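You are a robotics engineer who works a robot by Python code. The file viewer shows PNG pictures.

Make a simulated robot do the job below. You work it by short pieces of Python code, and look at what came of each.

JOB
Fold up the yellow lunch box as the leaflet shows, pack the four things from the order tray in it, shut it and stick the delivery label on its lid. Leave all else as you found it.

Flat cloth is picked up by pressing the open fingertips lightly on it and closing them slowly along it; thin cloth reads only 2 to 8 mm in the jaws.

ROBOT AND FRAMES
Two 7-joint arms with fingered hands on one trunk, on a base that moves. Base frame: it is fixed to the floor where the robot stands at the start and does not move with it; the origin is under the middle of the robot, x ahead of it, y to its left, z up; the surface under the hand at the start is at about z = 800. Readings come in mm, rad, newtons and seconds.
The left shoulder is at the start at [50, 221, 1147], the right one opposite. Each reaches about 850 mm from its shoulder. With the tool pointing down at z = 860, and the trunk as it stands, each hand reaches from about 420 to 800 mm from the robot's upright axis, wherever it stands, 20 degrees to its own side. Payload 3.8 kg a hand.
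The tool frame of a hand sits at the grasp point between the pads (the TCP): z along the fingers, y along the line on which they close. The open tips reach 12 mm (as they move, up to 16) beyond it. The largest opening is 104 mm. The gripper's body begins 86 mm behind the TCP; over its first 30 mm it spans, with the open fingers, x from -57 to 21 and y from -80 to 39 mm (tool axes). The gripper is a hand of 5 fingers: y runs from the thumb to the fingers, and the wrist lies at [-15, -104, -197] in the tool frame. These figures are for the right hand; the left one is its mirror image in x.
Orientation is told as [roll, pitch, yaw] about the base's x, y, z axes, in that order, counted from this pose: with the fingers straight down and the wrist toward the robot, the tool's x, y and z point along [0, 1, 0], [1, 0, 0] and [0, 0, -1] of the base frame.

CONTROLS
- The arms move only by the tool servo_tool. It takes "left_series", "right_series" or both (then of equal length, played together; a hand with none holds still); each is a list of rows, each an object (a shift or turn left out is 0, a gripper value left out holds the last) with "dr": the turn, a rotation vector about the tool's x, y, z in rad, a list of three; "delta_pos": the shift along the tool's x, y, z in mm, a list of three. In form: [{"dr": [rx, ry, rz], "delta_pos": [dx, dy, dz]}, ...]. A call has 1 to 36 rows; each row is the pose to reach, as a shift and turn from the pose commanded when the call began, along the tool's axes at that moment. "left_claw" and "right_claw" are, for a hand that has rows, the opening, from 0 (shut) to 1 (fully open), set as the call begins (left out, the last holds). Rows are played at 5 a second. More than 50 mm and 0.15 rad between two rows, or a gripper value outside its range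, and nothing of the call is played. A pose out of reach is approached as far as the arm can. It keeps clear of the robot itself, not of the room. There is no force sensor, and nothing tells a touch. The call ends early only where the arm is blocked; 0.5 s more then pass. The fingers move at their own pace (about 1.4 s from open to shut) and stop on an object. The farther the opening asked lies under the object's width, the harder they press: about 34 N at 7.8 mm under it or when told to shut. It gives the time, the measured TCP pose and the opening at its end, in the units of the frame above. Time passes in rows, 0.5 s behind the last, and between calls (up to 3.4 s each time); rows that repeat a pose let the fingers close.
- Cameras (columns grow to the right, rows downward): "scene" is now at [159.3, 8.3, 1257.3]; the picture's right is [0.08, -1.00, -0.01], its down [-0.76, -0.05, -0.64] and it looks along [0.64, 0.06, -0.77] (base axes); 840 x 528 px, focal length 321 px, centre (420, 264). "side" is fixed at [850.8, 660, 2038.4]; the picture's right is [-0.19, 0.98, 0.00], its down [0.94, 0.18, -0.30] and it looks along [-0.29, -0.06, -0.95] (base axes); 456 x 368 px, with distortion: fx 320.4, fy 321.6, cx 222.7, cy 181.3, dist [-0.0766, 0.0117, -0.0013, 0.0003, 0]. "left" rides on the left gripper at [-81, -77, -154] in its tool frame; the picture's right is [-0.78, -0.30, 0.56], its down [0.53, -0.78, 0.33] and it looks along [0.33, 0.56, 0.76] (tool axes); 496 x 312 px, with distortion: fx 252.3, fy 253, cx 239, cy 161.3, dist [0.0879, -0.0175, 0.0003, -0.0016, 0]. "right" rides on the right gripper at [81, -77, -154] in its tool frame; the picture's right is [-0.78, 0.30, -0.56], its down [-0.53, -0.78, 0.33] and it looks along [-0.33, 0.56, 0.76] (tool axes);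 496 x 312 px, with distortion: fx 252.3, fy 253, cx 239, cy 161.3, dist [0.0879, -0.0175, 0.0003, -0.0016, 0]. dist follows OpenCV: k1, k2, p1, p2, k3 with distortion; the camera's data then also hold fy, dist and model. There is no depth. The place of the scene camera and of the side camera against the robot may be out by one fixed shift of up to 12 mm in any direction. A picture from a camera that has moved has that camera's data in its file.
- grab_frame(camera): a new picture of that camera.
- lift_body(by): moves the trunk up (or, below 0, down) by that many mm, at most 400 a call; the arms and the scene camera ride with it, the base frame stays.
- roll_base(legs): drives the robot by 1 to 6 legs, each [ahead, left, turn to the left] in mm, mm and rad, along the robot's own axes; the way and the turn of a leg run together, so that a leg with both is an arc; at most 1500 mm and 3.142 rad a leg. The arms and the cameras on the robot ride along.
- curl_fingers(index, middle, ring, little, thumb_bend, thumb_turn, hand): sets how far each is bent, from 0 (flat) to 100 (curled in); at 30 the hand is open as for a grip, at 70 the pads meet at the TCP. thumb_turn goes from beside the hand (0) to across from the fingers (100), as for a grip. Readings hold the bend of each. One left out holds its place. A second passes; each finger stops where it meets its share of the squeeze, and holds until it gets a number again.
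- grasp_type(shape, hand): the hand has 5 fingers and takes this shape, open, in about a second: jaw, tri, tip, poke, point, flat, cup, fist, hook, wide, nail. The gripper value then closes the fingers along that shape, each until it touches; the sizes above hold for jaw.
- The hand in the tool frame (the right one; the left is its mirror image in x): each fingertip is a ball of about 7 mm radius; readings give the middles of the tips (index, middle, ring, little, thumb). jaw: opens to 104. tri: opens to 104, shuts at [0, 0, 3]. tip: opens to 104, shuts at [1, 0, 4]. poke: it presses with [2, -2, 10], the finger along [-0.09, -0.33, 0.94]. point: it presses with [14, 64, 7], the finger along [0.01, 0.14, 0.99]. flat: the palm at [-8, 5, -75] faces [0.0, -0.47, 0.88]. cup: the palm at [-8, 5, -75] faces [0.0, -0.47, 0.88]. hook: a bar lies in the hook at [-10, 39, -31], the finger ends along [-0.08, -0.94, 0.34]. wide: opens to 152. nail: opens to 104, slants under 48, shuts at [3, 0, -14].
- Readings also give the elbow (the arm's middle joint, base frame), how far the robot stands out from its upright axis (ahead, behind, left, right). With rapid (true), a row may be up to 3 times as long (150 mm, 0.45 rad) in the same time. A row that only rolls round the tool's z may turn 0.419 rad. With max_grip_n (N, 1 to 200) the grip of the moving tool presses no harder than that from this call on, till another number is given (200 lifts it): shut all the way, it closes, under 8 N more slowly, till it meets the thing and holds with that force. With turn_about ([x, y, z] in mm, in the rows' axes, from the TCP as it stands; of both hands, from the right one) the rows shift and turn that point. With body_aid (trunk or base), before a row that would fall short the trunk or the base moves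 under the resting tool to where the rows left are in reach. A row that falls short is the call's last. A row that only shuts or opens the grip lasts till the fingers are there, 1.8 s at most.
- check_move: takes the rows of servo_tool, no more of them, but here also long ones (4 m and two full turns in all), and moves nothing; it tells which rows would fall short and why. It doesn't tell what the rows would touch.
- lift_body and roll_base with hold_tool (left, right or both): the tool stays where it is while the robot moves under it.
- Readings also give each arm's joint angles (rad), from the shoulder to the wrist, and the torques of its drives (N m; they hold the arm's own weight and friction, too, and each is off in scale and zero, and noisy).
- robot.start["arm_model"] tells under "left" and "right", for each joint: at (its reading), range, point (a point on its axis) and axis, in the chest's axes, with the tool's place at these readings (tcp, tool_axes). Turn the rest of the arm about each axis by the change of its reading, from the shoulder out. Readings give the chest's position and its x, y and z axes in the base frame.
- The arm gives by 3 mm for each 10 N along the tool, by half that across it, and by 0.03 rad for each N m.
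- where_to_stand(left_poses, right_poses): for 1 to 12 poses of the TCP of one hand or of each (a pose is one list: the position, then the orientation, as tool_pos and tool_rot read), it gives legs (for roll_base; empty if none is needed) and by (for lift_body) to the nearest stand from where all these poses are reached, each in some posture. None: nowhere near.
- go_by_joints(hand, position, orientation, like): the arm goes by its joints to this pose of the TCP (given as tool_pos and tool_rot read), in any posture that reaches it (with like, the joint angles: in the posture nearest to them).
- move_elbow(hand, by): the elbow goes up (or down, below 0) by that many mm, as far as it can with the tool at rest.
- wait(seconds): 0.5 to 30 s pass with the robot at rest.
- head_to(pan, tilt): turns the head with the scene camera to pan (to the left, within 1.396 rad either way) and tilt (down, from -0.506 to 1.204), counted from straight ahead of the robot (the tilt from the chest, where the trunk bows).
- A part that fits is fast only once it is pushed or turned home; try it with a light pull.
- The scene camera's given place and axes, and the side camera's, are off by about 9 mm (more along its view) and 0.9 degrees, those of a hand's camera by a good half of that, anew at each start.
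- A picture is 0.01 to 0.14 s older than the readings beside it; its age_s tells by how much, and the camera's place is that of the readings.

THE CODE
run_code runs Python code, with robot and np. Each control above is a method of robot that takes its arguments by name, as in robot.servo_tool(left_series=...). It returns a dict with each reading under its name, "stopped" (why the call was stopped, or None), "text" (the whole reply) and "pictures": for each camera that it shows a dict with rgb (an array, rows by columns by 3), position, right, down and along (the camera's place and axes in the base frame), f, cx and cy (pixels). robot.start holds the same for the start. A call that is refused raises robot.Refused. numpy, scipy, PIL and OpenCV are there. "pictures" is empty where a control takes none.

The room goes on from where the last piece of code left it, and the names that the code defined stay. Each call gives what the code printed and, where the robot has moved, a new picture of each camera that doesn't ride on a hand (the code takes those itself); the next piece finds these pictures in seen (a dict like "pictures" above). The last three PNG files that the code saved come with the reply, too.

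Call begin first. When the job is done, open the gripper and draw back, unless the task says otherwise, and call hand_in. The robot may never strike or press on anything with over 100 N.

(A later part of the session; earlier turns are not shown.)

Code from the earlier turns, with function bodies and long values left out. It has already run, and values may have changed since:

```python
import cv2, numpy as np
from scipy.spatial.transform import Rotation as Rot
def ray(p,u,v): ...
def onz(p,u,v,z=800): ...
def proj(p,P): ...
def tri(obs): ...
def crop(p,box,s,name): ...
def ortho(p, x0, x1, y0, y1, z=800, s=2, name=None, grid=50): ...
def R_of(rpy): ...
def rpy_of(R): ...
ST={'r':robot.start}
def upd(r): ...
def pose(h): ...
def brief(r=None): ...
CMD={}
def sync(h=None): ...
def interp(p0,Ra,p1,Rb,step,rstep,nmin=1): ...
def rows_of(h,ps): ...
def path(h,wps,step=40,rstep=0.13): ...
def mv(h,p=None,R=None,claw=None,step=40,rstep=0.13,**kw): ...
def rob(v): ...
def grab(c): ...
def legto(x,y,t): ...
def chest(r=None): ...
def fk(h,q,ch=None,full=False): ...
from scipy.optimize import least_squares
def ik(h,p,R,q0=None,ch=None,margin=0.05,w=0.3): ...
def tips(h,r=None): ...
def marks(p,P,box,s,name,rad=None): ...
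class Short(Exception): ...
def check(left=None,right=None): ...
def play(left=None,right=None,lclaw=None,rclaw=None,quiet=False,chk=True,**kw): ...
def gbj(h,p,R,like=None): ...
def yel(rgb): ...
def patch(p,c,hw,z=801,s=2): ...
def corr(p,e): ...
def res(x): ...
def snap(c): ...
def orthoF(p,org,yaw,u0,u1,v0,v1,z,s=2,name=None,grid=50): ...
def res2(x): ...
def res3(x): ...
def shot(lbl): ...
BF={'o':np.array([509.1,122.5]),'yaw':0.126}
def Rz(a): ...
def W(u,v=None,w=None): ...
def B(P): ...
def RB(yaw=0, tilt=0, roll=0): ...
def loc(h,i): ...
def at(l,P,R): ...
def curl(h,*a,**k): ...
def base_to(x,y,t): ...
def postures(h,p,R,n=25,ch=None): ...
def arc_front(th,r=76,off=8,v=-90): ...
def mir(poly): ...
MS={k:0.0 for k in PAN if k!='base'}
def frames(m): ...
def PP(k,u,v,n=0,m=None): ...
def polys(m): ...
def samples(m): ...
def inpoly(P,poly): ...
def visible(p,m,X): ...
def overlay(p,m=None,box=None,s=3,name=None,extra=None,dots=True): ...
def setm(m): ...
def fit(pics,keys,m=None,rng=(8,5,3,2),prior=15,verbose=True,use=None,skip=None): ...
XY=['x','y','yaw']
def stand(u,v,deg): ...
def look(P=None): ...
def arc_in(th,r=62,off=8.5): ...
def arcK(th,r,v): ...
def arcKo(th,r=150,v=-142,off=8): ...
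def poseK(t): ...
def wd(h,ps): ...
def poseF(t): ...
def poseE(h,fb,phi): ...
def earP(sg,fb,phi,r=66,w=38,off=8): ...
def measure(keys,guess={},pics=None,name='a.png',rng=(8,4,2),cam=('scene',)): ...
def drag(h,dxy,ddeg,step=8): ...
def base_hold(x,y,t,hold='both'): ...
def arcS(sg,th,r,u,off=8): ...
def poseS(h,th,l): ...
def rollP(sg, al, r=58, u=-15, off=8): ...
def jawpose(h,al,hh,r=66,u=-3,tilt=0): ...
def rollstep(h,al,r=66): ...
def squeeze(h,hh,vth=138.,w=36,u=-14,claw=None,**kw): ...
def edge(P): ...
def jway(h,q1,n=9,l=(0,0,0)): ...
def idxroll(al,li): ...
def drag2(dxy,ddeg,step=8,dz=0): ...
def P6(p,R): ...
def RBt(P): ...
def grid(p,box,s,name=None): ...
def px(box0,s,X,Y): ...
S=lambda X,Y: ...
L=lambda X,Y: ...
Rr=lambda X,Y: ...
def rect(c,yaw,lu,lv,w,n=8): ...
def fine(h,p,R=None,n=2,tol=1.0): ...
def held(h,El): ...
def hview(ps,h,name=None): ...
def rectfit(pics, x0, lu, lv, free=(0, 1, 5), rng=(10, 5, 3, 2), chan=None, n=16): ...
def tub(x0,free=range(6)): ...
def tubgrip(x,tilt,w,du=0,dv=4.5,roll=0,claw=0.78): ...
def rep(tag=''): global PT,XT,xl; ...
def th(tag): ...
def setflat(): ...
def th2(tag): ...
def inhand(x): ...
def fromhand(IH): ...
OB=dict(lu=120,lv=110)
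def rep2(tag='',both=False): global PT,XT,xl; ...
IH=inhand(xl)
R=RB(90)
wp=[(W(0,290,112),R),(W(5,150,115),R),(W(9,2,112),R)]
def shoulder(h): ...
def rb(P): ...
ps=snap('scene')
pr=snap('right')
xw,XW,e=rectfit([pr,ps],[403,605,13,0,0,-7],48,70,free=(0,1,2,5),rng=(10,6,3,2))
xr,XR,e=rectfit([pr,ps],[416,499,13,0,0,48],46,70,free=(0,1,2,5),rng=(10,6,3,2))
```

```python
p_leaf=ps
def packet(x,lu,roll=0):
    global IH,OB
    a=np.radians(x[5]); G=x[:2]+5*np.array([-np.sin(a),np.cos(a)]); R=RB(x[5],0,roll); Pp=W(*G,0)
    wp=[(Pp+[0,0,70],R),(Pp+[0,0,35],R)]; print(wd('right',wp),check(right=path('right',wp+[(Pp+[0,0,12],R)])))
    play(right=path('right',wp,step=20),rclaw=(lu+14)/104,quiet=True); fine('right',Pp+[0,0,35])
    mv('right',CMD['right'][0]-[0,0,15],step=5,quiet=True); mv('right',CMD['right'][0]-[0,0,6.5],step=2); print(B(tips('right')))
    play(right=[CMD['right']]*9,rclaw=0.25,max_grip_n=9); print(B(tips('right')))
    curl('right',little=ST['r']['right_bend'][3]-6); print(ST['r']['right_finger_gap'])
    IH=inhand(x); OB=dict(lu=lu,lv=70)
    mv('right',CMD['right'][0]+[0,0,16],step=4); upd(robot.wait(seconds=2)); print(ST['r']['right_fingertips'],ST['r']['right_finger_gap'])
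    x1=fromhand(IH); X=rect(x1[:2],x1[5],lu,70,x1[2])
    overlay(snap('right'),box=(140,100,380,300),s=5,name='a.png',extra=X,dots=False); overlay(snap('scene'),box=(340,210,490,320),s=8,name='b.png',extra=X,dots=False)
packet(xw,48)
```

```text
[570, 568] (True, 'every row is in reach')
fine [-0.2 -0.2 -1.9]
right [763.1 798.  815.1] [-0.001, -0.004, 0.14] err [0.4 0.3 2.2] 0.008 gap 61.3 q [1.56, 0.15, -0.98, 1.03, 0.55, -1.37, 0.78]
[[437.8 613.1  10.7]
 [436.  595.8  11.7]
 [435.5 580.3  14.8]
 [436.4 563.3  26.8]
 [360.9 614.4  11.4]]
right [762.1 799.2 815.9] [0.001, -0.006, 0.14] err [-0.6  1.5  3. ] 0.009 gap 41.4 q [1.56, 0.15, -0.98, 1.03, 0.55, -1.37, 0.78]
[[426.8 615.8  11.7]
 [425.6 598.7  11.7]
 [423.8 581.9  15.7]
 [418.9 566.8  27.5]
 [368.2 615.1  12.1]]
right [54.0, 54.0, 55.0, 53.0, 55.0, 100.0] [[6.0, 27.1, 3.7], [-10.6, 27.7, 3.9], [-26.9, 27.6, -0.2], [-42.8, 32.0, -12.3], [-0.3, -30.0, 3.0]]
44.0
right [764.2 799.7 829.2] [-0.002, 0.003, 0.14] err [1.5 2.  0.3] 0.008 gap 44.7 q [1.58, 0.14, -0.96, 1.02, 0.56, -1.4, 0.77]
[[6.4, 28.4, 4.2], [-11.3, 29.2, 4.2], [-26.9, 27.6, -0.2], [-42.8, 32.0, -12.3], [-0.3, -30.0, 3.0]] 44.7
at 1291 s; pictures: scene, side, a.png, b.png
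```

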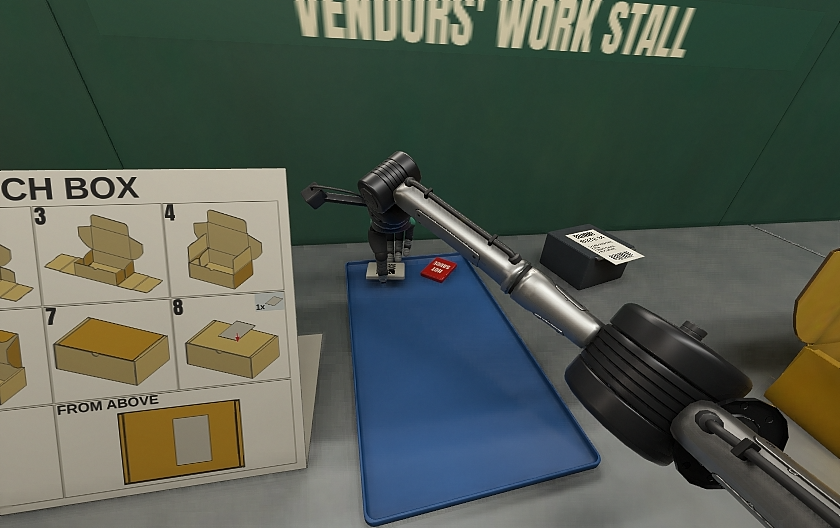

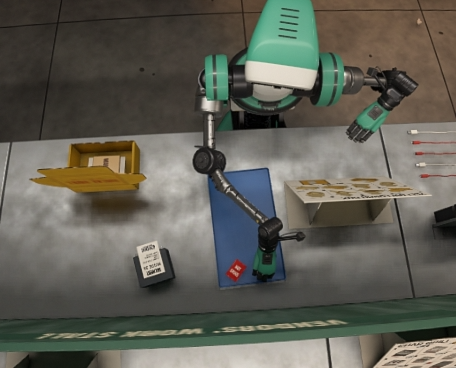

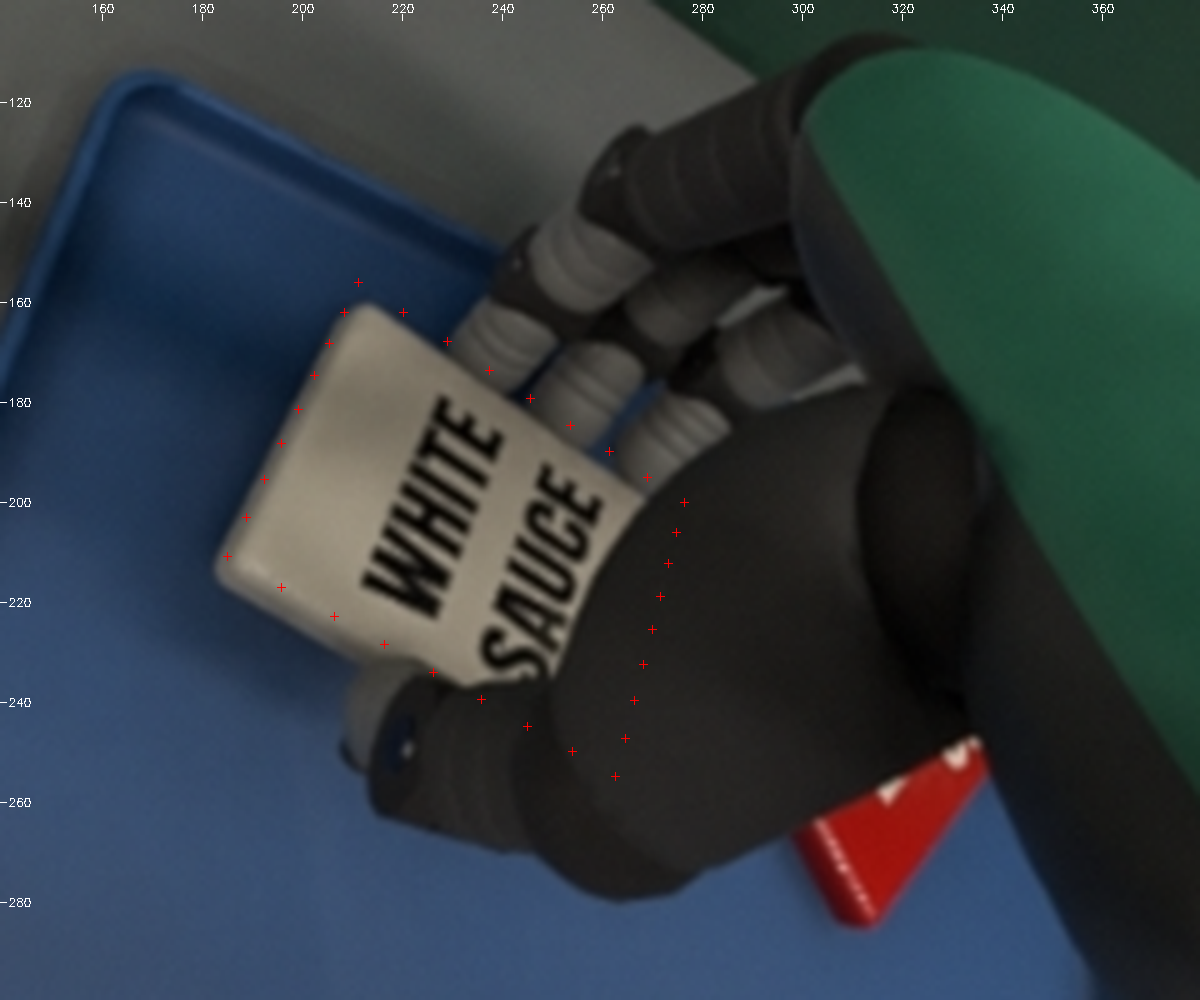

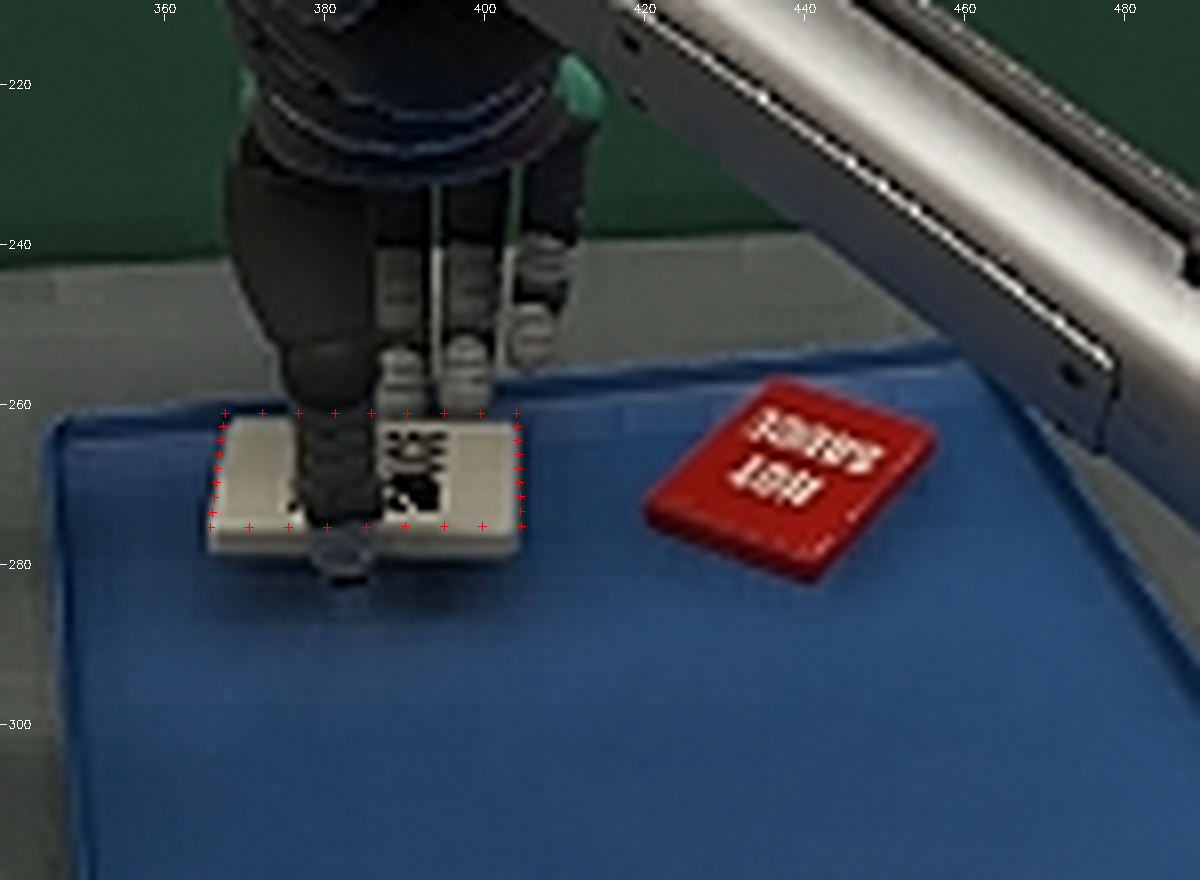

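```python
def carry_to_box():
    play(right=path('right',[(W(380,560,50),RB(8)),(W(300,470,50),RB(20))],step=20),quiet=True); print(B(ST['r']['right_elbow']),ST['r']['right_finger_gap'])
    base_to(*W(-490,660,0)[:2],BF['yaw']); print(B(pose('right')[0]),B(ST['r']['right_elbow']),ST['r']['right_finger_gap'])
    play(right=path('right',[(W(60,380,50),RB(20)),(W(-5,270,60),RB(20))],step=20),quiet=True); print(B(ST['r']['right_elbow']),ST['r']['right_finger_gap'])
    look(W(0,150,50))
    base_hold(*W(-520,400,0)[:2],BF['yaw'],hold='right'); print(B(pose('right')[0]),B(ST['r']['right_elbow']),ST['r']['right_finger_gap'])
    look(W(0,60,50)); ps=snap('scene'); m=fit([ps],XY,dict(MS),rng=(6,3,2)); overlay(ps,m,name='a.png'); return m
m=carry_to_box()
```

```text
[-41.  254.9 118.5] 44.7
base [-114.2, 637.3, 0.236] None
[155.3 472.8  52.3] [-184.3  254.   118.2] 44.7
[-416.9  153.2  294.5] 44.7
base [-84.8, 380.1, 0.238] None
[ -4.3 272.8  58.5] [-245.6  -24.5   99.4] 44.6
{'x': 516.8, 'y': 111.3, 'yaw': 13.2} med 0.42
at 1307 s; pictures: scene, side, a.png
```

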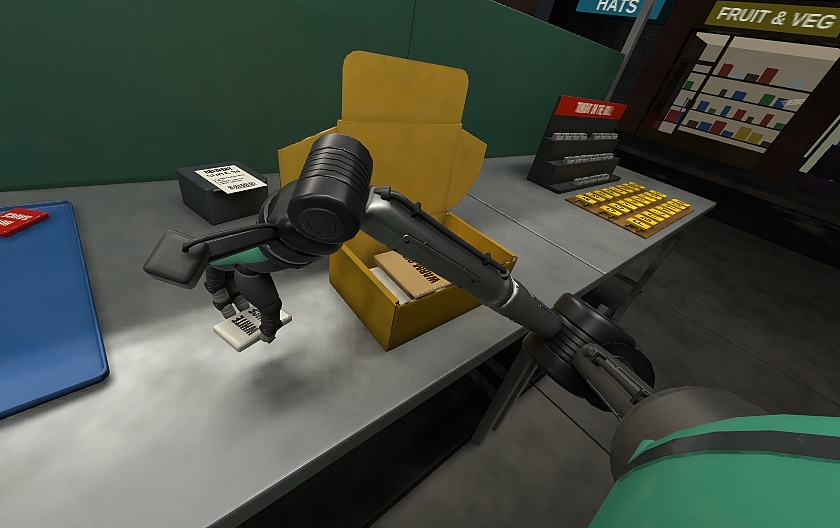

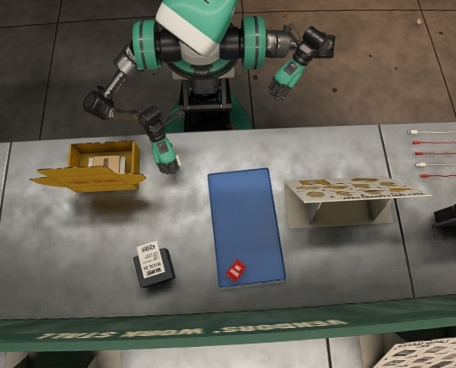

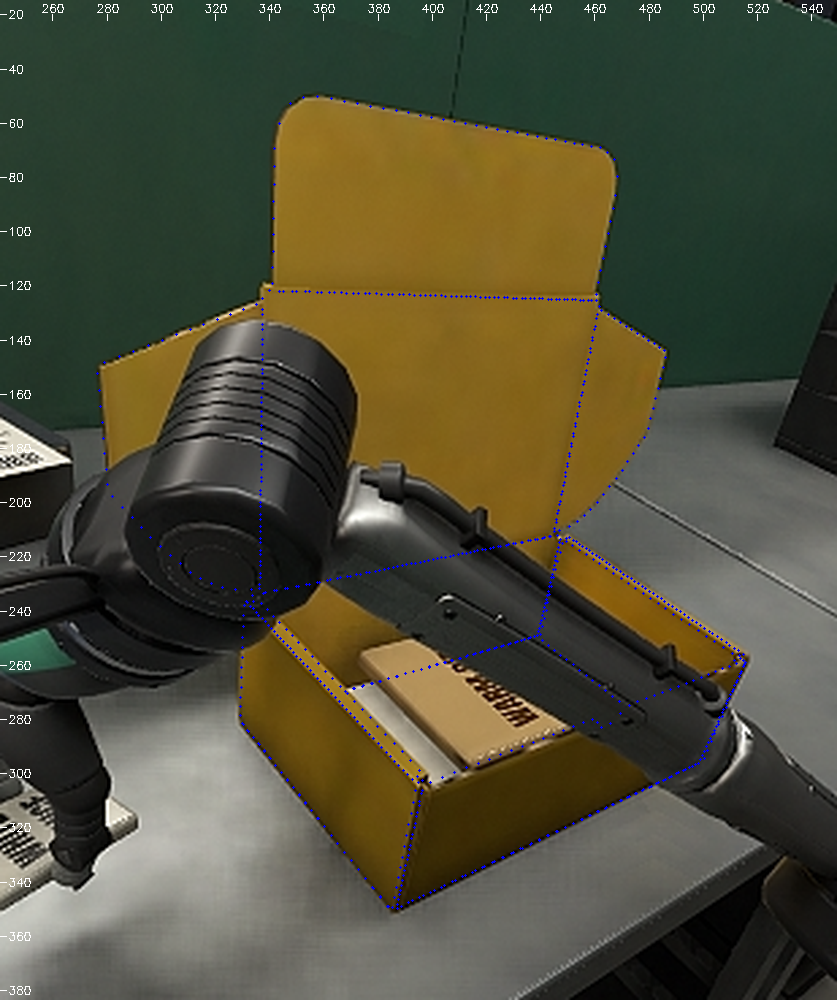

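```python
def place_packet(u,v):
    R=RB(0)
    wp=[(W(-5,260,118),RB(15)),(W(min(u,15),120,120),RB(5)),(W(u,v+5,115),R),(W(u,v+5,75),R)]
    print(check(right=path('right',wp+[(W(u,v+5,58),R)],step=30)),wd('right',wp))
    play(right=path('right',wp,step=20),quiet=True); fine('right',W(u,v+5,75)); print(B(ST['r']['right_elbow']),ST['r']['right_finger_gap'])
    mv('right',CMD['right'][0]-[0,0,16],step=3); print(B(tips('right')))
    overlay(snap('right'),box=(0,0,496,312),s=2.8,name='b.png',dots=False)
    play(right=[CMD['right']]*5,rclaw=0.56)
    play(right=path('right',[CMD['right'][0]+[0,0,70]],step=10))
    overlay(snap('right'),box=(0,0,496,312),s=2.8,name='a.png',dots=False)
place_packet(-22,3)
```

```text
(True, 'every row is in reach') [338, 325, 361, 353]
fine [-0.2  0.7 -0.3]
[-398.8  -91.5  106.3] 44.6
right [492.1 114.2 860.6] [0.005, 0.001, 0.235] err [ 0.1 -0.2  1.1] 0.005 gap 44.6 q [0.24, 1.11, 0.44, 2.13, 1.11, -1.49, 0.33]
[[  8.3  14.   55.3]
 [  7.3  -3.5  55.8]
 [  5.7 -19.1  60.1]
 [ 10.2 -35.   72.2]
 [-51.1   7.5  57.8]]
right [491.4 113.  859.3] [0.005, 0.002, 0.235] err [-0.6 -1.4 -0.2] 0.006 gap 58.6 q [0.24, 1.11, 0.44, 2.13, 1.11, -1.49, 0.33]
right [492.4 114.9 929.3] [0.005, 0.004, 0.235] err [ 0.4  0.5 -0.2] 0.007 gap 58.6 q [0.43, 1.29, 0.38, 2.08, 1.28, -1.55, 0.39]
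at 1317 s; pictures: scene, side, b.png, a.png
```

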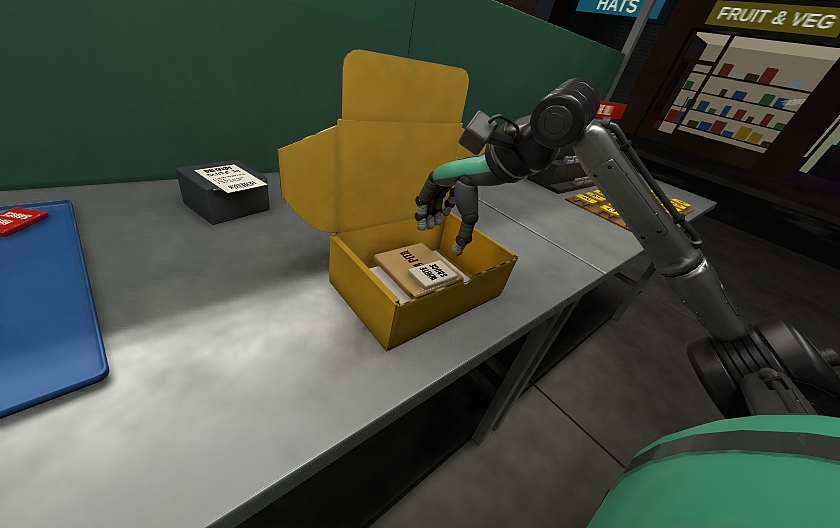

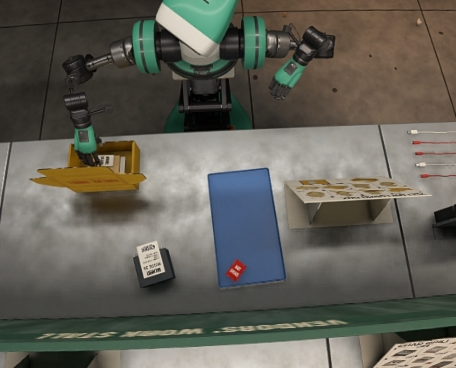

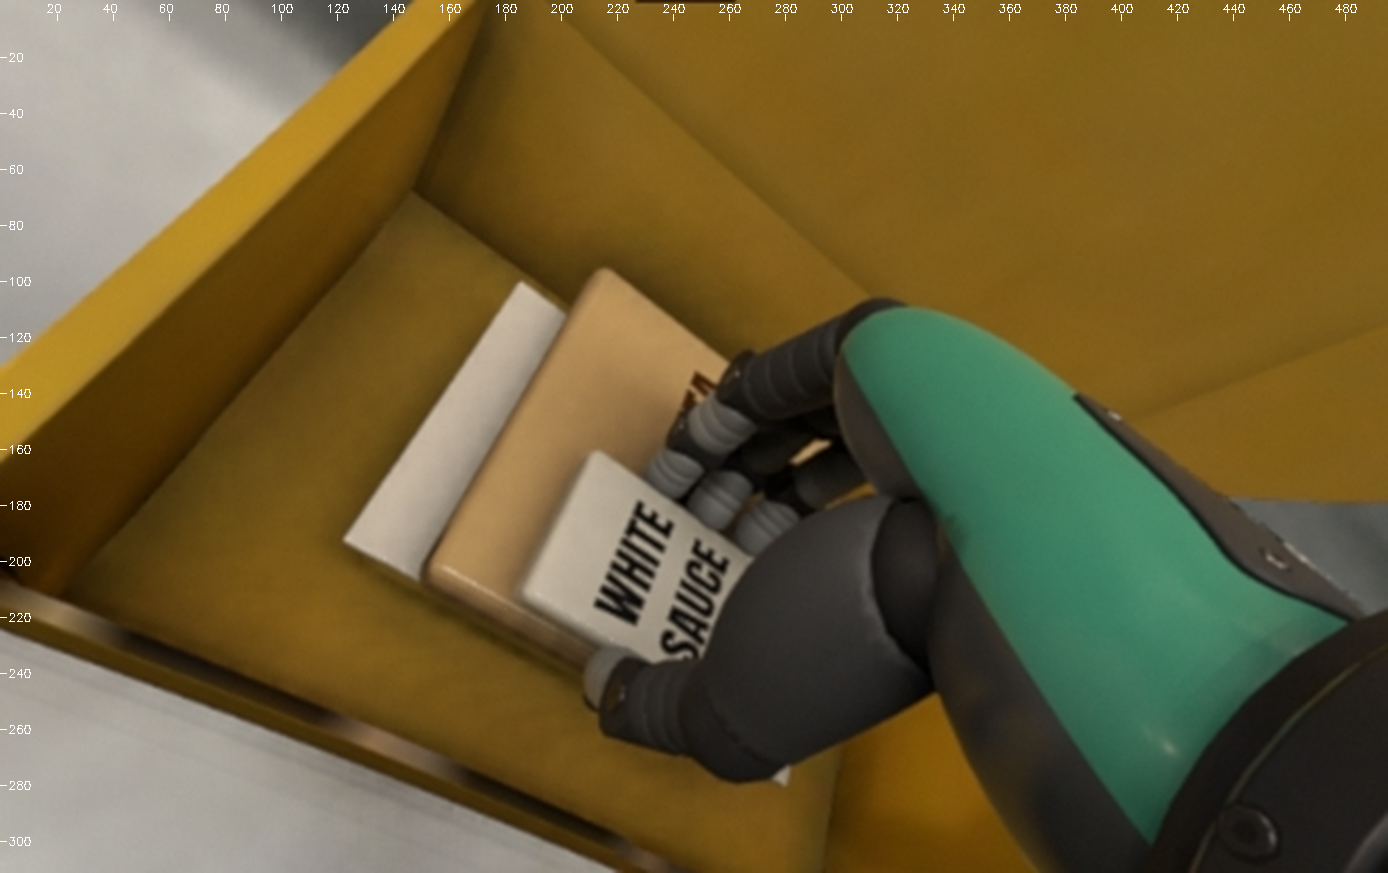

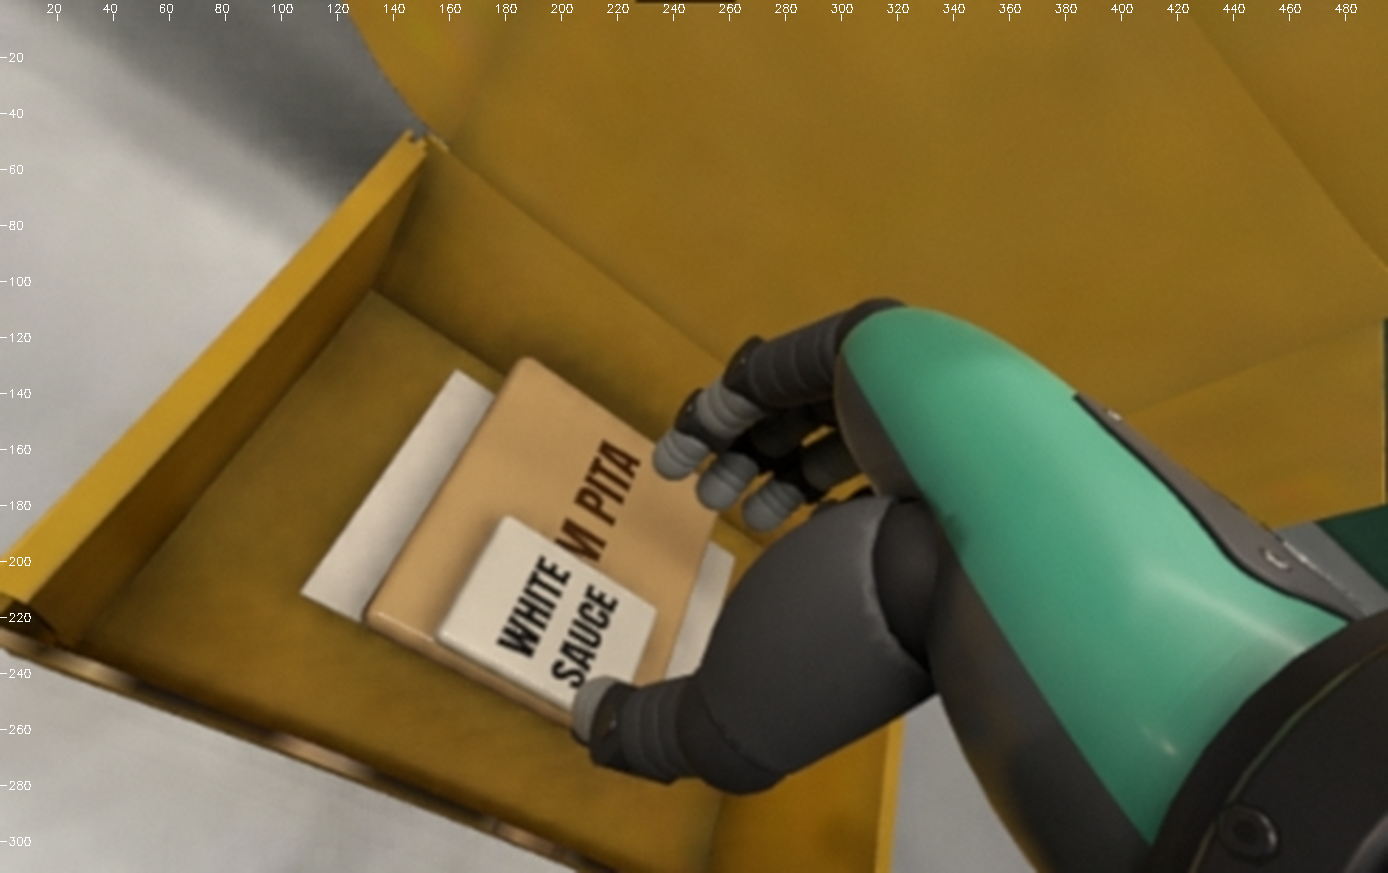

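```python
play(right=path('right',[(W(-10,120,150),RB(10)),(W(0,280,150),RB(25))],step=30),quiet=True)
base_to(*W(-500,640,0)[:2],BF['yaw']); print(B(pose('right')[0]),B(ST['r']['right_elbow']))
base_to(*W(-380,640,0)[:2],BF['yaw'])
base_to(*W(-338,640,0)[:2],BF['yaw'])
print(B(np.r_[ST['r']['robot x, y, heading'][:2],0]),edge(ST['r']['robot x, y, heading']),B(ST['r']['right_elbow']),B(pose('right')[0]))
mv('right',W(350,450,90),RB(40,0,-7),claw=0.6,step=30); print(B(ST['r']['right_elbow']))
look(W(410,550,0)); ps=snap('scene'); pr=snap('right')
xr,XR,e=rectfit([pr,ps],xr,46,70,free=(0,1,5),rng=(8,5,3,2)); print('red',xr,e)
overlay(pr,box=(140,60,380,240),s=5,name='a.png',extra=XR,dots=False); overlay(ps,box=(380,220,500,310),s=9,name='b.png',extra=XR,dots=False)
R=RB(xr[5],0,-7); wp=[(W(408,506,70),R),(W(408,506,12),R)]; print(wd('right',wp),check(right=path('right',wp)))
```

```text
base [-113.8, 620.9, 0.217] None
[ 21.6 513.  149.3] [-295.1  224.1  409. ]
base [-4.8, 645.4, 0.241] None
base [34.8, 660.0, 0.228] None
[-340.8  644.4 -800.5] -180.07440000000003 [-135.7  226.7  412.1] [175.8 519.7 151.6]
right [753.6 632.2 888. ] [-0.123, -0.004, 0.932] err [ 1.8  1.8 -2.5] 0.004 gap 62.4 q [-0.7, 2.46, 0.93, 1.39, 2.06, -0.75, -0.23]
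[-28.9 251.9 324.5]
red [411.7 501.6  14.4   0.    0.   50.5] 0.26766525756672427
[581, 579] (False, 'right hand would fall short: row 3, 4, 5 (row 3: joint 1, 2 at its end (1 is at the shoulder); short by 26.0 mm and 0.052 rad; another posture of the arm reaches the last pose; with body_aid the robot looks for a place from which the rows are in reach)')
at 1327 s; pictures: scene, side, a.png, b.png
```

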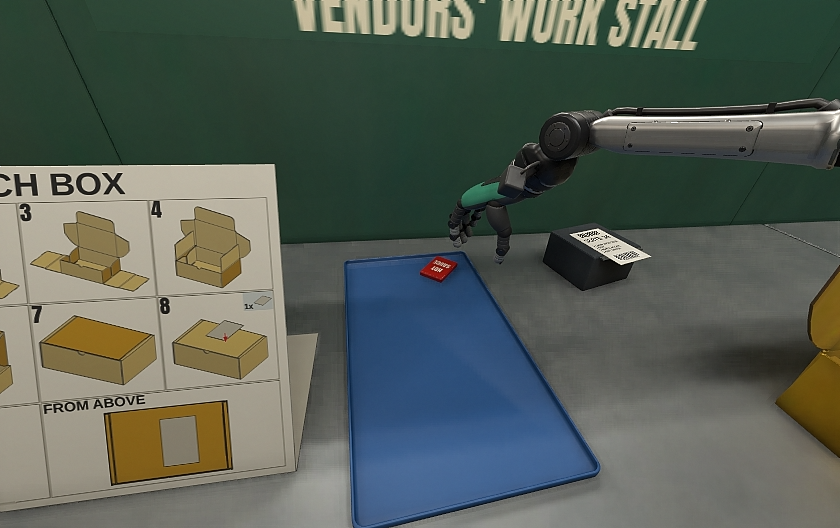

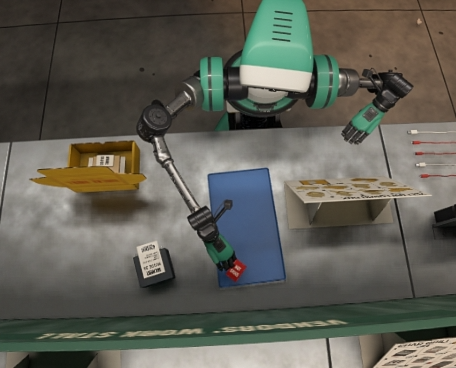

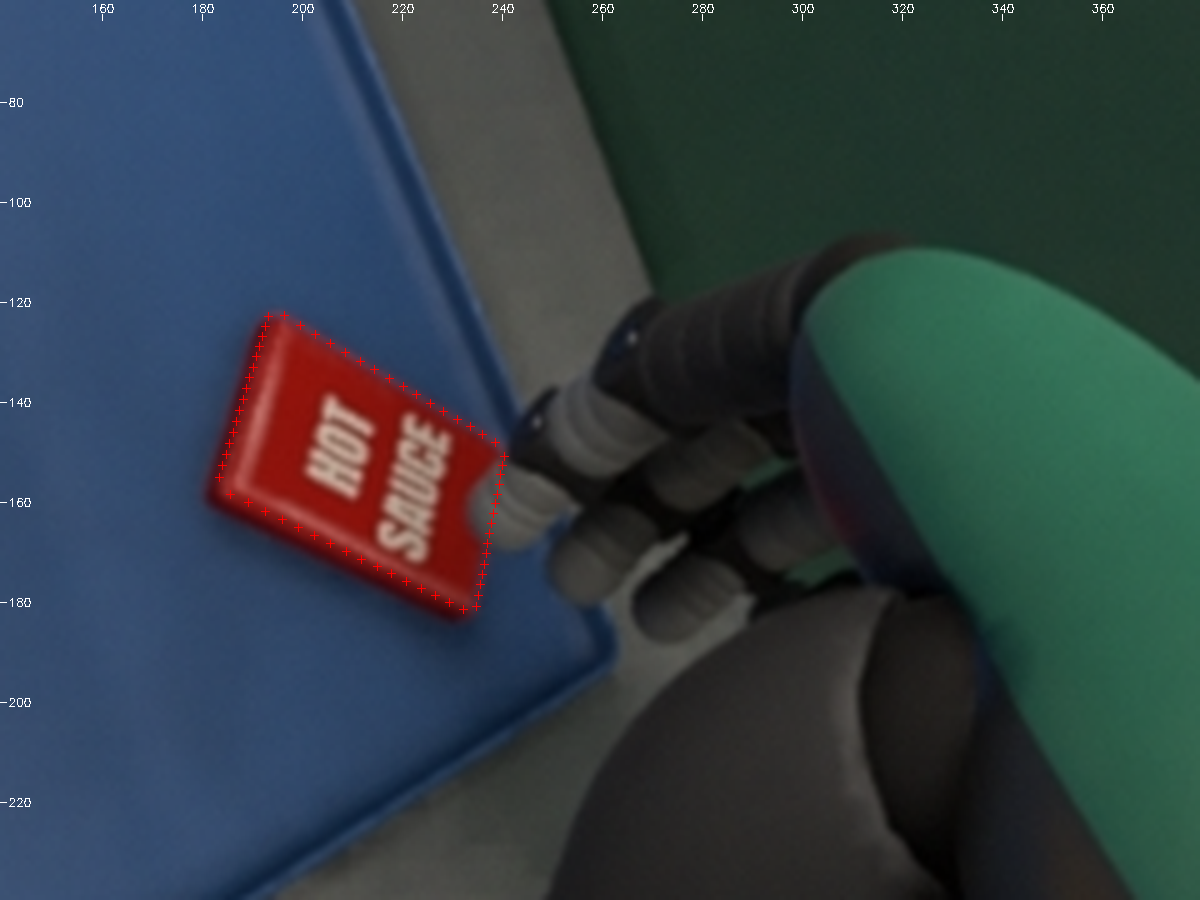

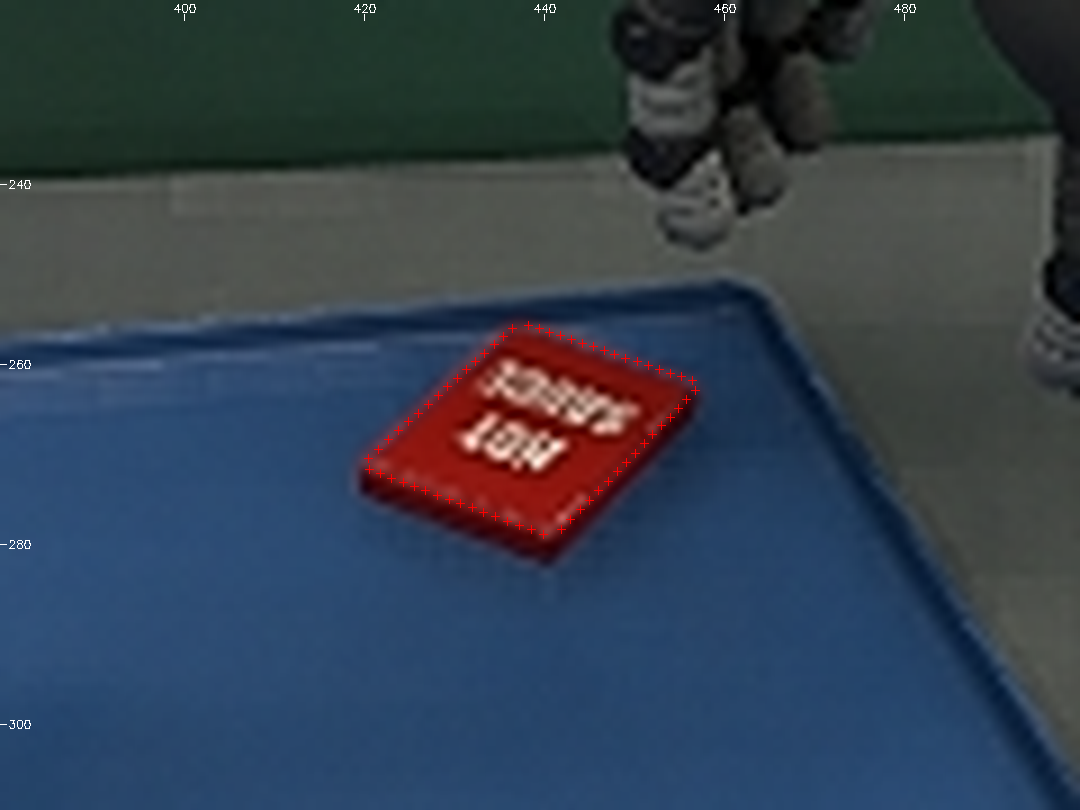

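```python
mv('right',W(140,470,220),RB(35),step=30); print(B(ST['r']['right_elbow']))
for x in postures('right',*CMD['right'])[:14]: print(x,B(x[2]))
def jway2(h,q1,n=11):
    q0=np.array(ST['r'][h+'_joint angles']); out=[]
    for t in np.linspace(0,1,n):
        p,R,pts=fk(h,q0+(np.array(q1)-q0)*t,full=True)[:3]; out.append(np.r_[B(p),B(p+R@np.array([87*(1 if h=='right' else -1),-87,-167])),B(pts[3])].round())
    return np.array(out)
q1,e=ik('right',*CMD['right'],[1.6,1.0,-0.9,2.1,1.3,-1.4,0.3]); print(q1,e); print(jway2('right',q1))
```

```text
right [ 546.4  601.  1016.2] [-0.002, 0.0, 0.848] err [ 3.5 -0.3 -4.3] 0.005 gap 62.4 q [-0.08, 2.06, 0.89, 2.06, 2.03, -1.08, 0.25]
[-168.4  171.8  352.1]
(0.45, [-0.07, 2.06, 0.89, 2.07, 2.04, -1.08, 0.26], [310.0, 241.0, 1155.0]) [-169.8  173.2  354.5]
(0.45, [-0.08, 2.06, 0.9, 2.07, 2.03, -1.09, 0.26], [311.0, 241.0, 1154.0]) [-168.8  173.   353.5]
(0.45, [-0.53, 1.97, 1.41, 2.07, 1.86, -1.27, 0.34], [344.0, 238.0, 1105.0]) [-137.4  162.4  304.5]
(0.36, [0.17, 2.21, 0.59, 2.07, 2.22, -0.94, 0.15], [280.0, 256.0, 1196.0]) [-195.5  194.7  395.5]
(0.3, [1.65, 0.96, -0.63, 2.07, 1.53, -1.71, 0.39], [409.0, 282.0, 995.0]) [-64.  190.2 194.5]
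(0.25, [1.91, 1.1, -0.95, 2.07, -1.48, 1.53, -2.75], [386.0, 256.0, 1036.0]) [-92.4 170.2 235.5]
(0.24, [2.08, 1.14, -1.14, 2.07, -1.43, 1.46, -2.76], [375.0, 249.0, 1055.0]) [-104.7  166.   254.5]
(0.19, [1.54, 0.85, -0.48, 2.07, 1.45, -1.82, 0.39], [422.0, 304.0, 972.0]) [-46.3 208.6 171.5]
(0.11, [1.49, 0.77, -0.4, 2.07, -1.75, 1.9, -2.77], [429.0, 321.0, 956.0]) [-35.6 223.6 155.5]
(0.1, [1.48, 0.76, -0.39, 2.07, 1.38, -1.91, 0.37], [430.0, 323.0, 954.0]) [-34.1 225.3 153.5]
(0.1, [1.48, 0.76, -0.39, 2.07, 1.38, -1.91, 0.37], [430.0, 323.0, 954.0]) [-34.1 225.3 153.5]
(0.1, [1.48, 0.76, -0.39, 2.07, 1.38, -1.91, 0.37], [430.0, 323.0, 954.0]) [-34.1 225.3 153.5]
(0.1, [1.48, 0.76, -0.39, 2.07, 1.38, -1.91, 0.37], [430.0, 323.0, 954.0]) [-34.1 225.3 153.5]
(0.1, [1.48, 0.76, -0.39, 2.07, 1.38, -1.91, 0.37], [430.0, 323.0, 954.0]) [-34.1 225.3 153.5]
[ 1.8  1.  -0.8  2.1  1.6 -1.6  0.4] 0.00020010755863989014
[[ 142.  469.  218.   21.  489.  385. -169.  173.  352.]
 [ 143.  416.  228.   22.  449.  393. -198.  157.  335.]
 [ 139.  376.  231.   20.  414.  396. -219.  144.  310.]
 [ 134.  349.  228.   18.  386.  395. -230.  135.  281.]
 [ 132.  336.  220.   17.  368.  391. -229.  130.  251.]
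 [ 132.  338.  213.   19.  362.  385. -218.  128.  224.]
 [ 135.  352.  207.   23.  368.  381. -198.  131.  202.]
 [ 139.  376.  205.   27.  386.  380. -171.  137.  189.]
 [ 142.  406.  207.   29.  414.  381. -139.  148.  187.]
 [ 142.  438.  212.   27.  450.  384. -107.  162.  195.]
 [ 140.  470.  220.   19.  491.  387.  -77.  179.  214.]]
at 1330 s; pictures: scene, side
```

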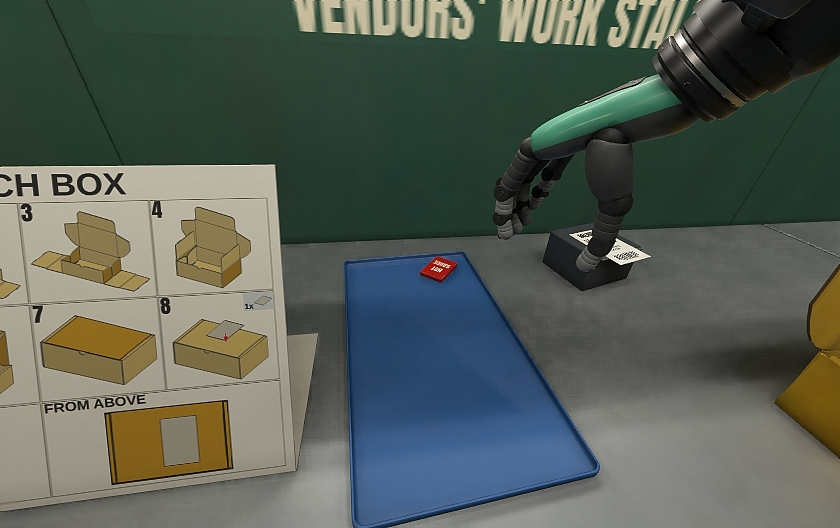

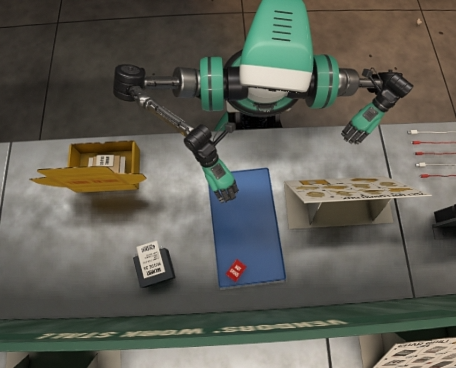

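```python
gbj('right',*CMD['right'],like=q1)
mv('right',W(330,480,110),RB(45,0,-7),step=30); print(B(ST['r']['right_elbow']))
packet(xr,46,roll=-7); print(B(ST['r']['right_elbow']))
```

```text
right None [544.2, 602.3, 1021.1] [0.004, -0.002, 0.843] [-1.159, 2.079, 2.25, 2.042, 1.693, -1.604, 0.41]
right [727.2 654.6 910.6] [-0.127, 0.004, 1.015] err [ 1.8 -0.4  0.1] 0.007 gap 62.4 q [-0.91, 2.35, 1.47, 1.48, 1.73, -1.06, -0.13]
[-17.8 232.9 253.8]
[573, 569] (False, 'right hand would fall short: row 3, 4, 5 (row 3: joint 2 at its end (1 is at the shoulder); short by 20.0 mm and 0.017 rad; another posture of the arm reaches the last pose; with body_aid the robot looks for a place from which the rows are in reach)')
Traceback (most recent call last):
  File "code161", line 3, in <module>
    packet(xr,46,roll=-7); print(B(ST['r']['right_elbow']))
    ~~~~~~^^^^^^^^^^^^^^^
  File "code156", line 6, in packet
    play(right=path('right',wp,step=20),rclaw=(lu+14)/104,quiet=True); fine('right',Pp+[0,0,35])
    ~~~~^^^^^^^^^^^^^^^^^^^^^^^^^^^^^^^^^^^^^^^^^^^^^^^^^^^^^^^^^^^^^
  File "code14", line 16, in play
    if not ok: raise Short('CHECK: '+t)
               ^^^^^^^^^^^^^^^^^^^^^^^^
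Short: CHECK: right hand would fall short: row 5, 6, 7 (row 5: joint 2 at its end (1 is at the shoulder); short by 20.0 mm and 0.017 rad; another posture of the arm reaches the last pose; with body_aid the robot looks for a place from which the rows are in reach)
at 1336 s; pictures: scene, side
```

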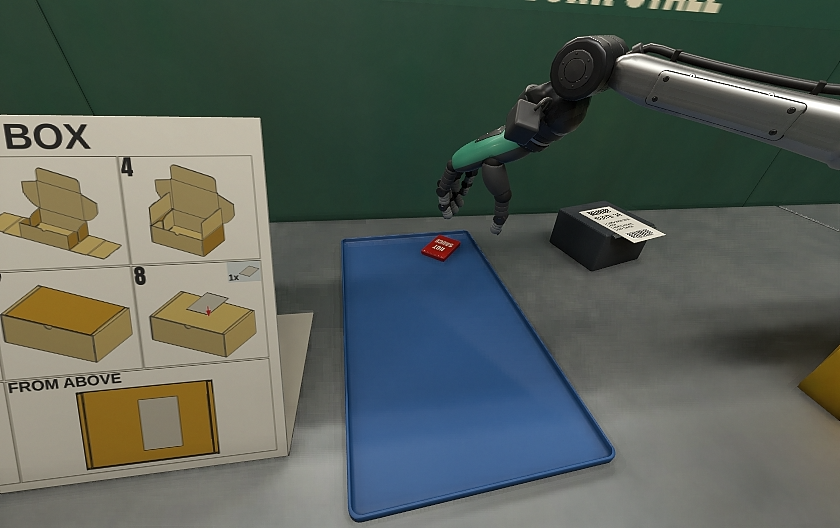

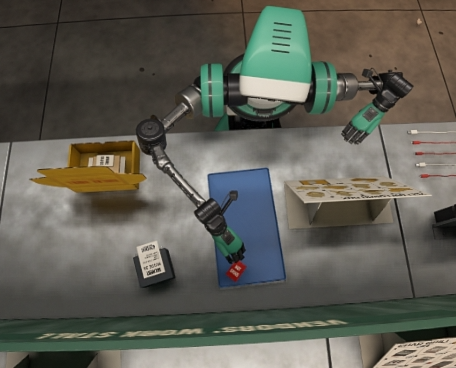

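```python
r=ST['r']; cp,cR=chest(); print(rb(cp),r['chest axes'],r['trunk travel left (down, up)'],rb(shoulder('right')))
for l in ([145,0,-110],[120,0,-160]): print('belly',B(cp+cR@np.array(l)))
brief(); print(B(r['left_elbow']),B(pose('left')[0]))
```

```text
[  70.9   -2.1 1001.5] [[0.9155, 0.211, -0.3425], [-0.2246, 0.9745, 0.0], [0.3337, 0.0769, 0.9395]] [-90.0, 367.0] [ 107.9 -223.3  988.1]
belly [-171.1  641.4   48. ]
belly [-211.7  641.7    9.6]
t 1335.8 stopped None base [35.1, 660.1, 0.228]
  left [261.0, 1005.4, 1002.1] [0.004, -0.001, -0.646] gap 35.1 jaw elbow [-13.0, 1170.7, 949.2]
  right [727.2, 654.6, 910.6] [-0.127, 0.004, 1.015] gap 62.4 jaw elbow [444.1, 334.2, 1054.3]
[-269.3 1152.4  148.7] [-40.9 928.3 201.6]
at 1336 s; pictures: none, as the robot has not moved
```

```python
base_to(*W(-480,640,0)[:2],BF['yaw'])
upd(robot.lift_body(by=35,hold_tool='both')); sync(); print(ST['r']['trunk travel left (down, up)'])
def qfor(h,q): 
    return fk(h,q)
q=np.array(ST['r']['right_joint angles']); print(q)
# find a pose with joint 2 at pi/2
best=None
for u in (-60,-30,0,30):
  for v in (300,340,380,420):
    P=(W(u,v,190),RB(45))
    def f(x):
        qq=np.r_[x[0],np.pi/2,x[1:]]; a,A=fk('right',qq); return np.r_[a-P[0],200*Rot.from_matrix(A.T@P[1]).as_rotvec(),0.3*(x-np.r_[q[0],q[2:]])]
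    s=least_squares(f,np.r_[q[0],q[2:]]); e=np.linalg.norm(s.fun[:6])
    print(u,v,round(e,1),s.x.round(2))
```

```text
base [-103.5, 621.9, 0.238] None
[-125.0, 332.0]
[-1.   2.4  1.4  1.4  1.7 -1.  -0.2]
-60 300 21.2 [ 2.9 -2.   2.   2.  -1.5 -0.3]
-60 340 11.5 [-1.8  2.6  2.1  2.  -1.4 -0.2]
-60 380 0.9 [-0.7  1.5  2.2  1.9 -1.3 -0.1]
-60 420 15.8 [ 0.4  0.4  2.3  1.9 -1.2  0. ]
-30 300 4.2 [-1.5  2.2  1.9  2.  -1.4 -0.3]
-30 340 4.6 [-0.2  0.9  2.1  2.  -1.3 -0.2]
-30 380 16.2 [ 0.3  0.4  2.2  1.9 -1.2 -0.1]
-30 420 30.3 [ 0.5  0.2  2.3  1.9 -1.2 -0. ]
0 300 13.0 [ 0.3  0.5  1.9  2.  -1.3 -0.4]
0 340 21.3 [-4.5  5.2  2.   1.9 -1.2 -0.3]
0 380 32.3 [ 0.5  0.2  2.1  1.9 -1.2 -0.2]
0 420 45.7 [-5.   5.7  2.2  1.9 -1.1 -0.1]
30 300 30.8 [ 0.5  0.2  1.9  2.  -1.2 -0.4]
30 340 38.6 [ 0.5  0.2  2.   1.9 -1.2 -0.3]
30 380 49.1 [ 0.5  0.1  2.1  1.9 -1.1 -0.2]
30 420 62.0 [-5.2  5.9  2.2  1.9 -1.  -0.1]
at 1339 s; pictures: scene, side
```

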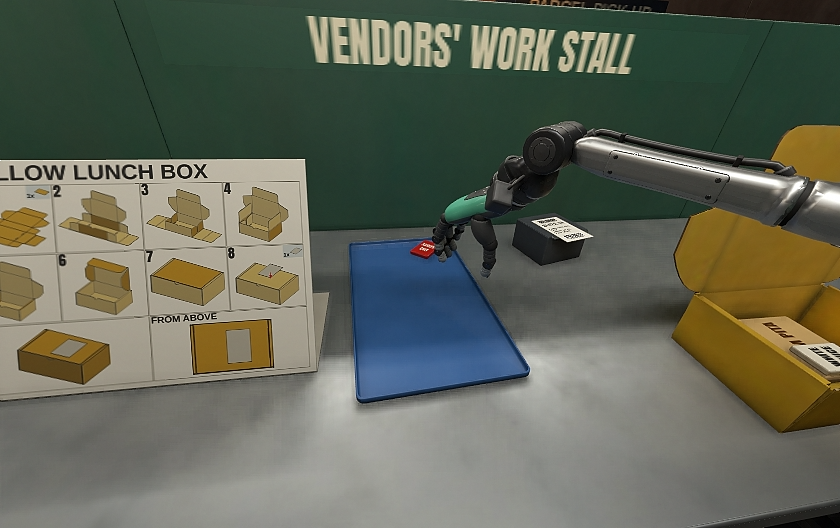

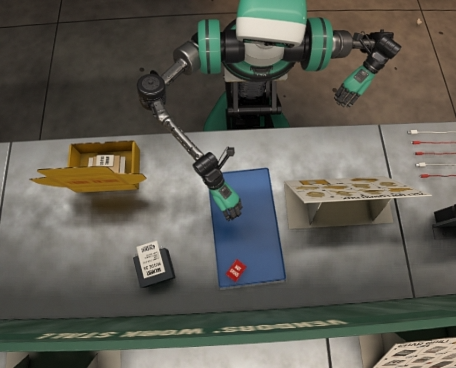

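```python
mv('right',W(-45,350,190),RB(45),step=30); print(B(ST['r']['right_elbow']))
q=np.array(ST['r']['right_joint angles'])
q1,e=ik('right',*CMD['right'],np.r_[1.3,1.45,q[0]+q[2]-1.3,q[3:]]); print(q1,e); J=jway2('right',q1); print(J)
if J[:,2].min()>150 and J[:,1].min()>250:
    gbj('right',*CMD['right'],like=q1); print(ST['r']['trunk travel left (down, up)'])
```

```text
right [388.4 438.6 992.1] [-0.006, -0.009, 1.019] err [-2.2 -3.2  1.6] 0.011 gap 62.5 q [-0.63, 1.55, 1.4, 2.12, 1.96, -1.35, -0.19]
[-375.4  121.1  244.4]
[ 1.3  1.6 -0.5  2.1  2.  -1.3 -0.2] 0.00012213939536965835
[[ -48.  349.  191. -172.  349.  356. -376.  125.  245.]
 [ -47.  350.  190. -172.  349.  356. -375.  125.  245.]
 [ -47.  351.  190. -171.  350.  356. -373.  125.  245.]
 [ -46.  352.  190. -171.  350.  356. -372.  125.  245.]
 [ -46.  353.  190. -170.  351.  356. -372.  125.  246.]
 [ -46.  353.  190. -170.  351.  356. -371.  125.  246.]
 [ -45.  353.  190. -169.  351.  357. -371.  125.  247.]
 [ -45.  353.  190. -169.  351.  357. -371.  125.  248.]
 [ -45.  352.  190. -168.  351.  357. -371.  125.  248.]
 [ -45.  351.  190. -168.  351.  357. -372.  125.  249.]
 [ -45.  350.  190. -168.  350.  357. -372.  125.  249.]]
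right None [390.3, 442.7, 990.9] [0.005, -0.001, 1.02] [-0.616, 1.573, 1.408, 2.103, 1.967, -1.363, -0.182]
[-125.0, 332.0]
at 1345 s; pictures: scene, side
```

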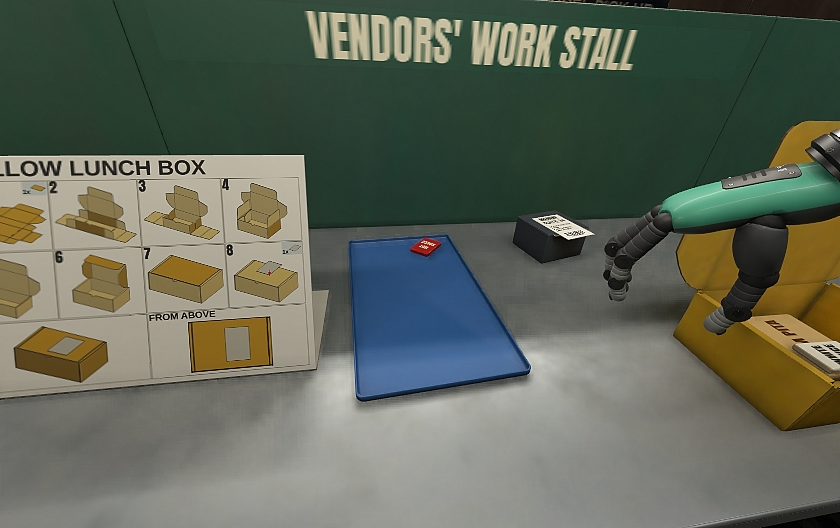

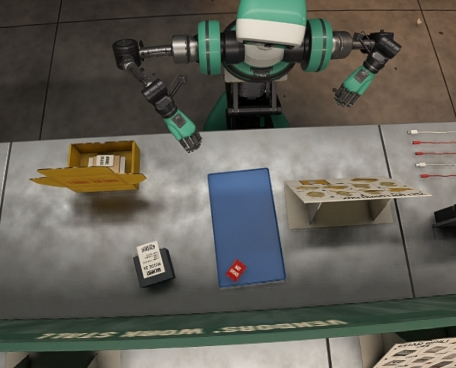

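```python
mv('right',W(-70,350,170),RB(45),step=15)
upd(robot.move_elbow(hand='right',by=-90)); sync('right'); print(ST['r']['right_joint angles'],B(ST['r']['right_elbow']))
if ST['r']['right_joint angles'][1]<1.4:
    mv('right',W(30,420,150),RB(45),step=15); print(B(ST['r']['right_elbow']))
    mv('right',W(150,480,130),RB(45,0,-7),step=20); print(B(ST['r']['right_elbow']))
```

```text
right [367.7 435.6 970.4] [-0.005, 0.004, 1.02] err [ 1.4 -0.5 -0.1] 0.007 gap 62.5 q [-0.61, 1.46, 1.39, 2.21, 1.94, -1.37, -0.18]
[0.621, 1.145, 0.342, 2.213, 1.703, -1.721, -0.091] [-332.5  146.6  136.7]
right [446.6 525.7 946.6] [0.002, 0.001, 1.021] err [-0.8 -1.6 -3.9] 0.003 gap 62.5 q [1.18, 0.96, -0.37, 1.99, 1.45, -1.62, -0.03]
[-241.3  183.9  139.5]
right [553.  614.4 929.1] [-0.119, 0.002, 1.016] err [ 2.7  1.  -1.4] 0.005 gap 62.5 q [1.43, 0.61, -0.65, 1.59, 1.12, -1.54, -0.16]
[-158.4  263.   145.8]
at 1353 s; pictures: scene, side
```

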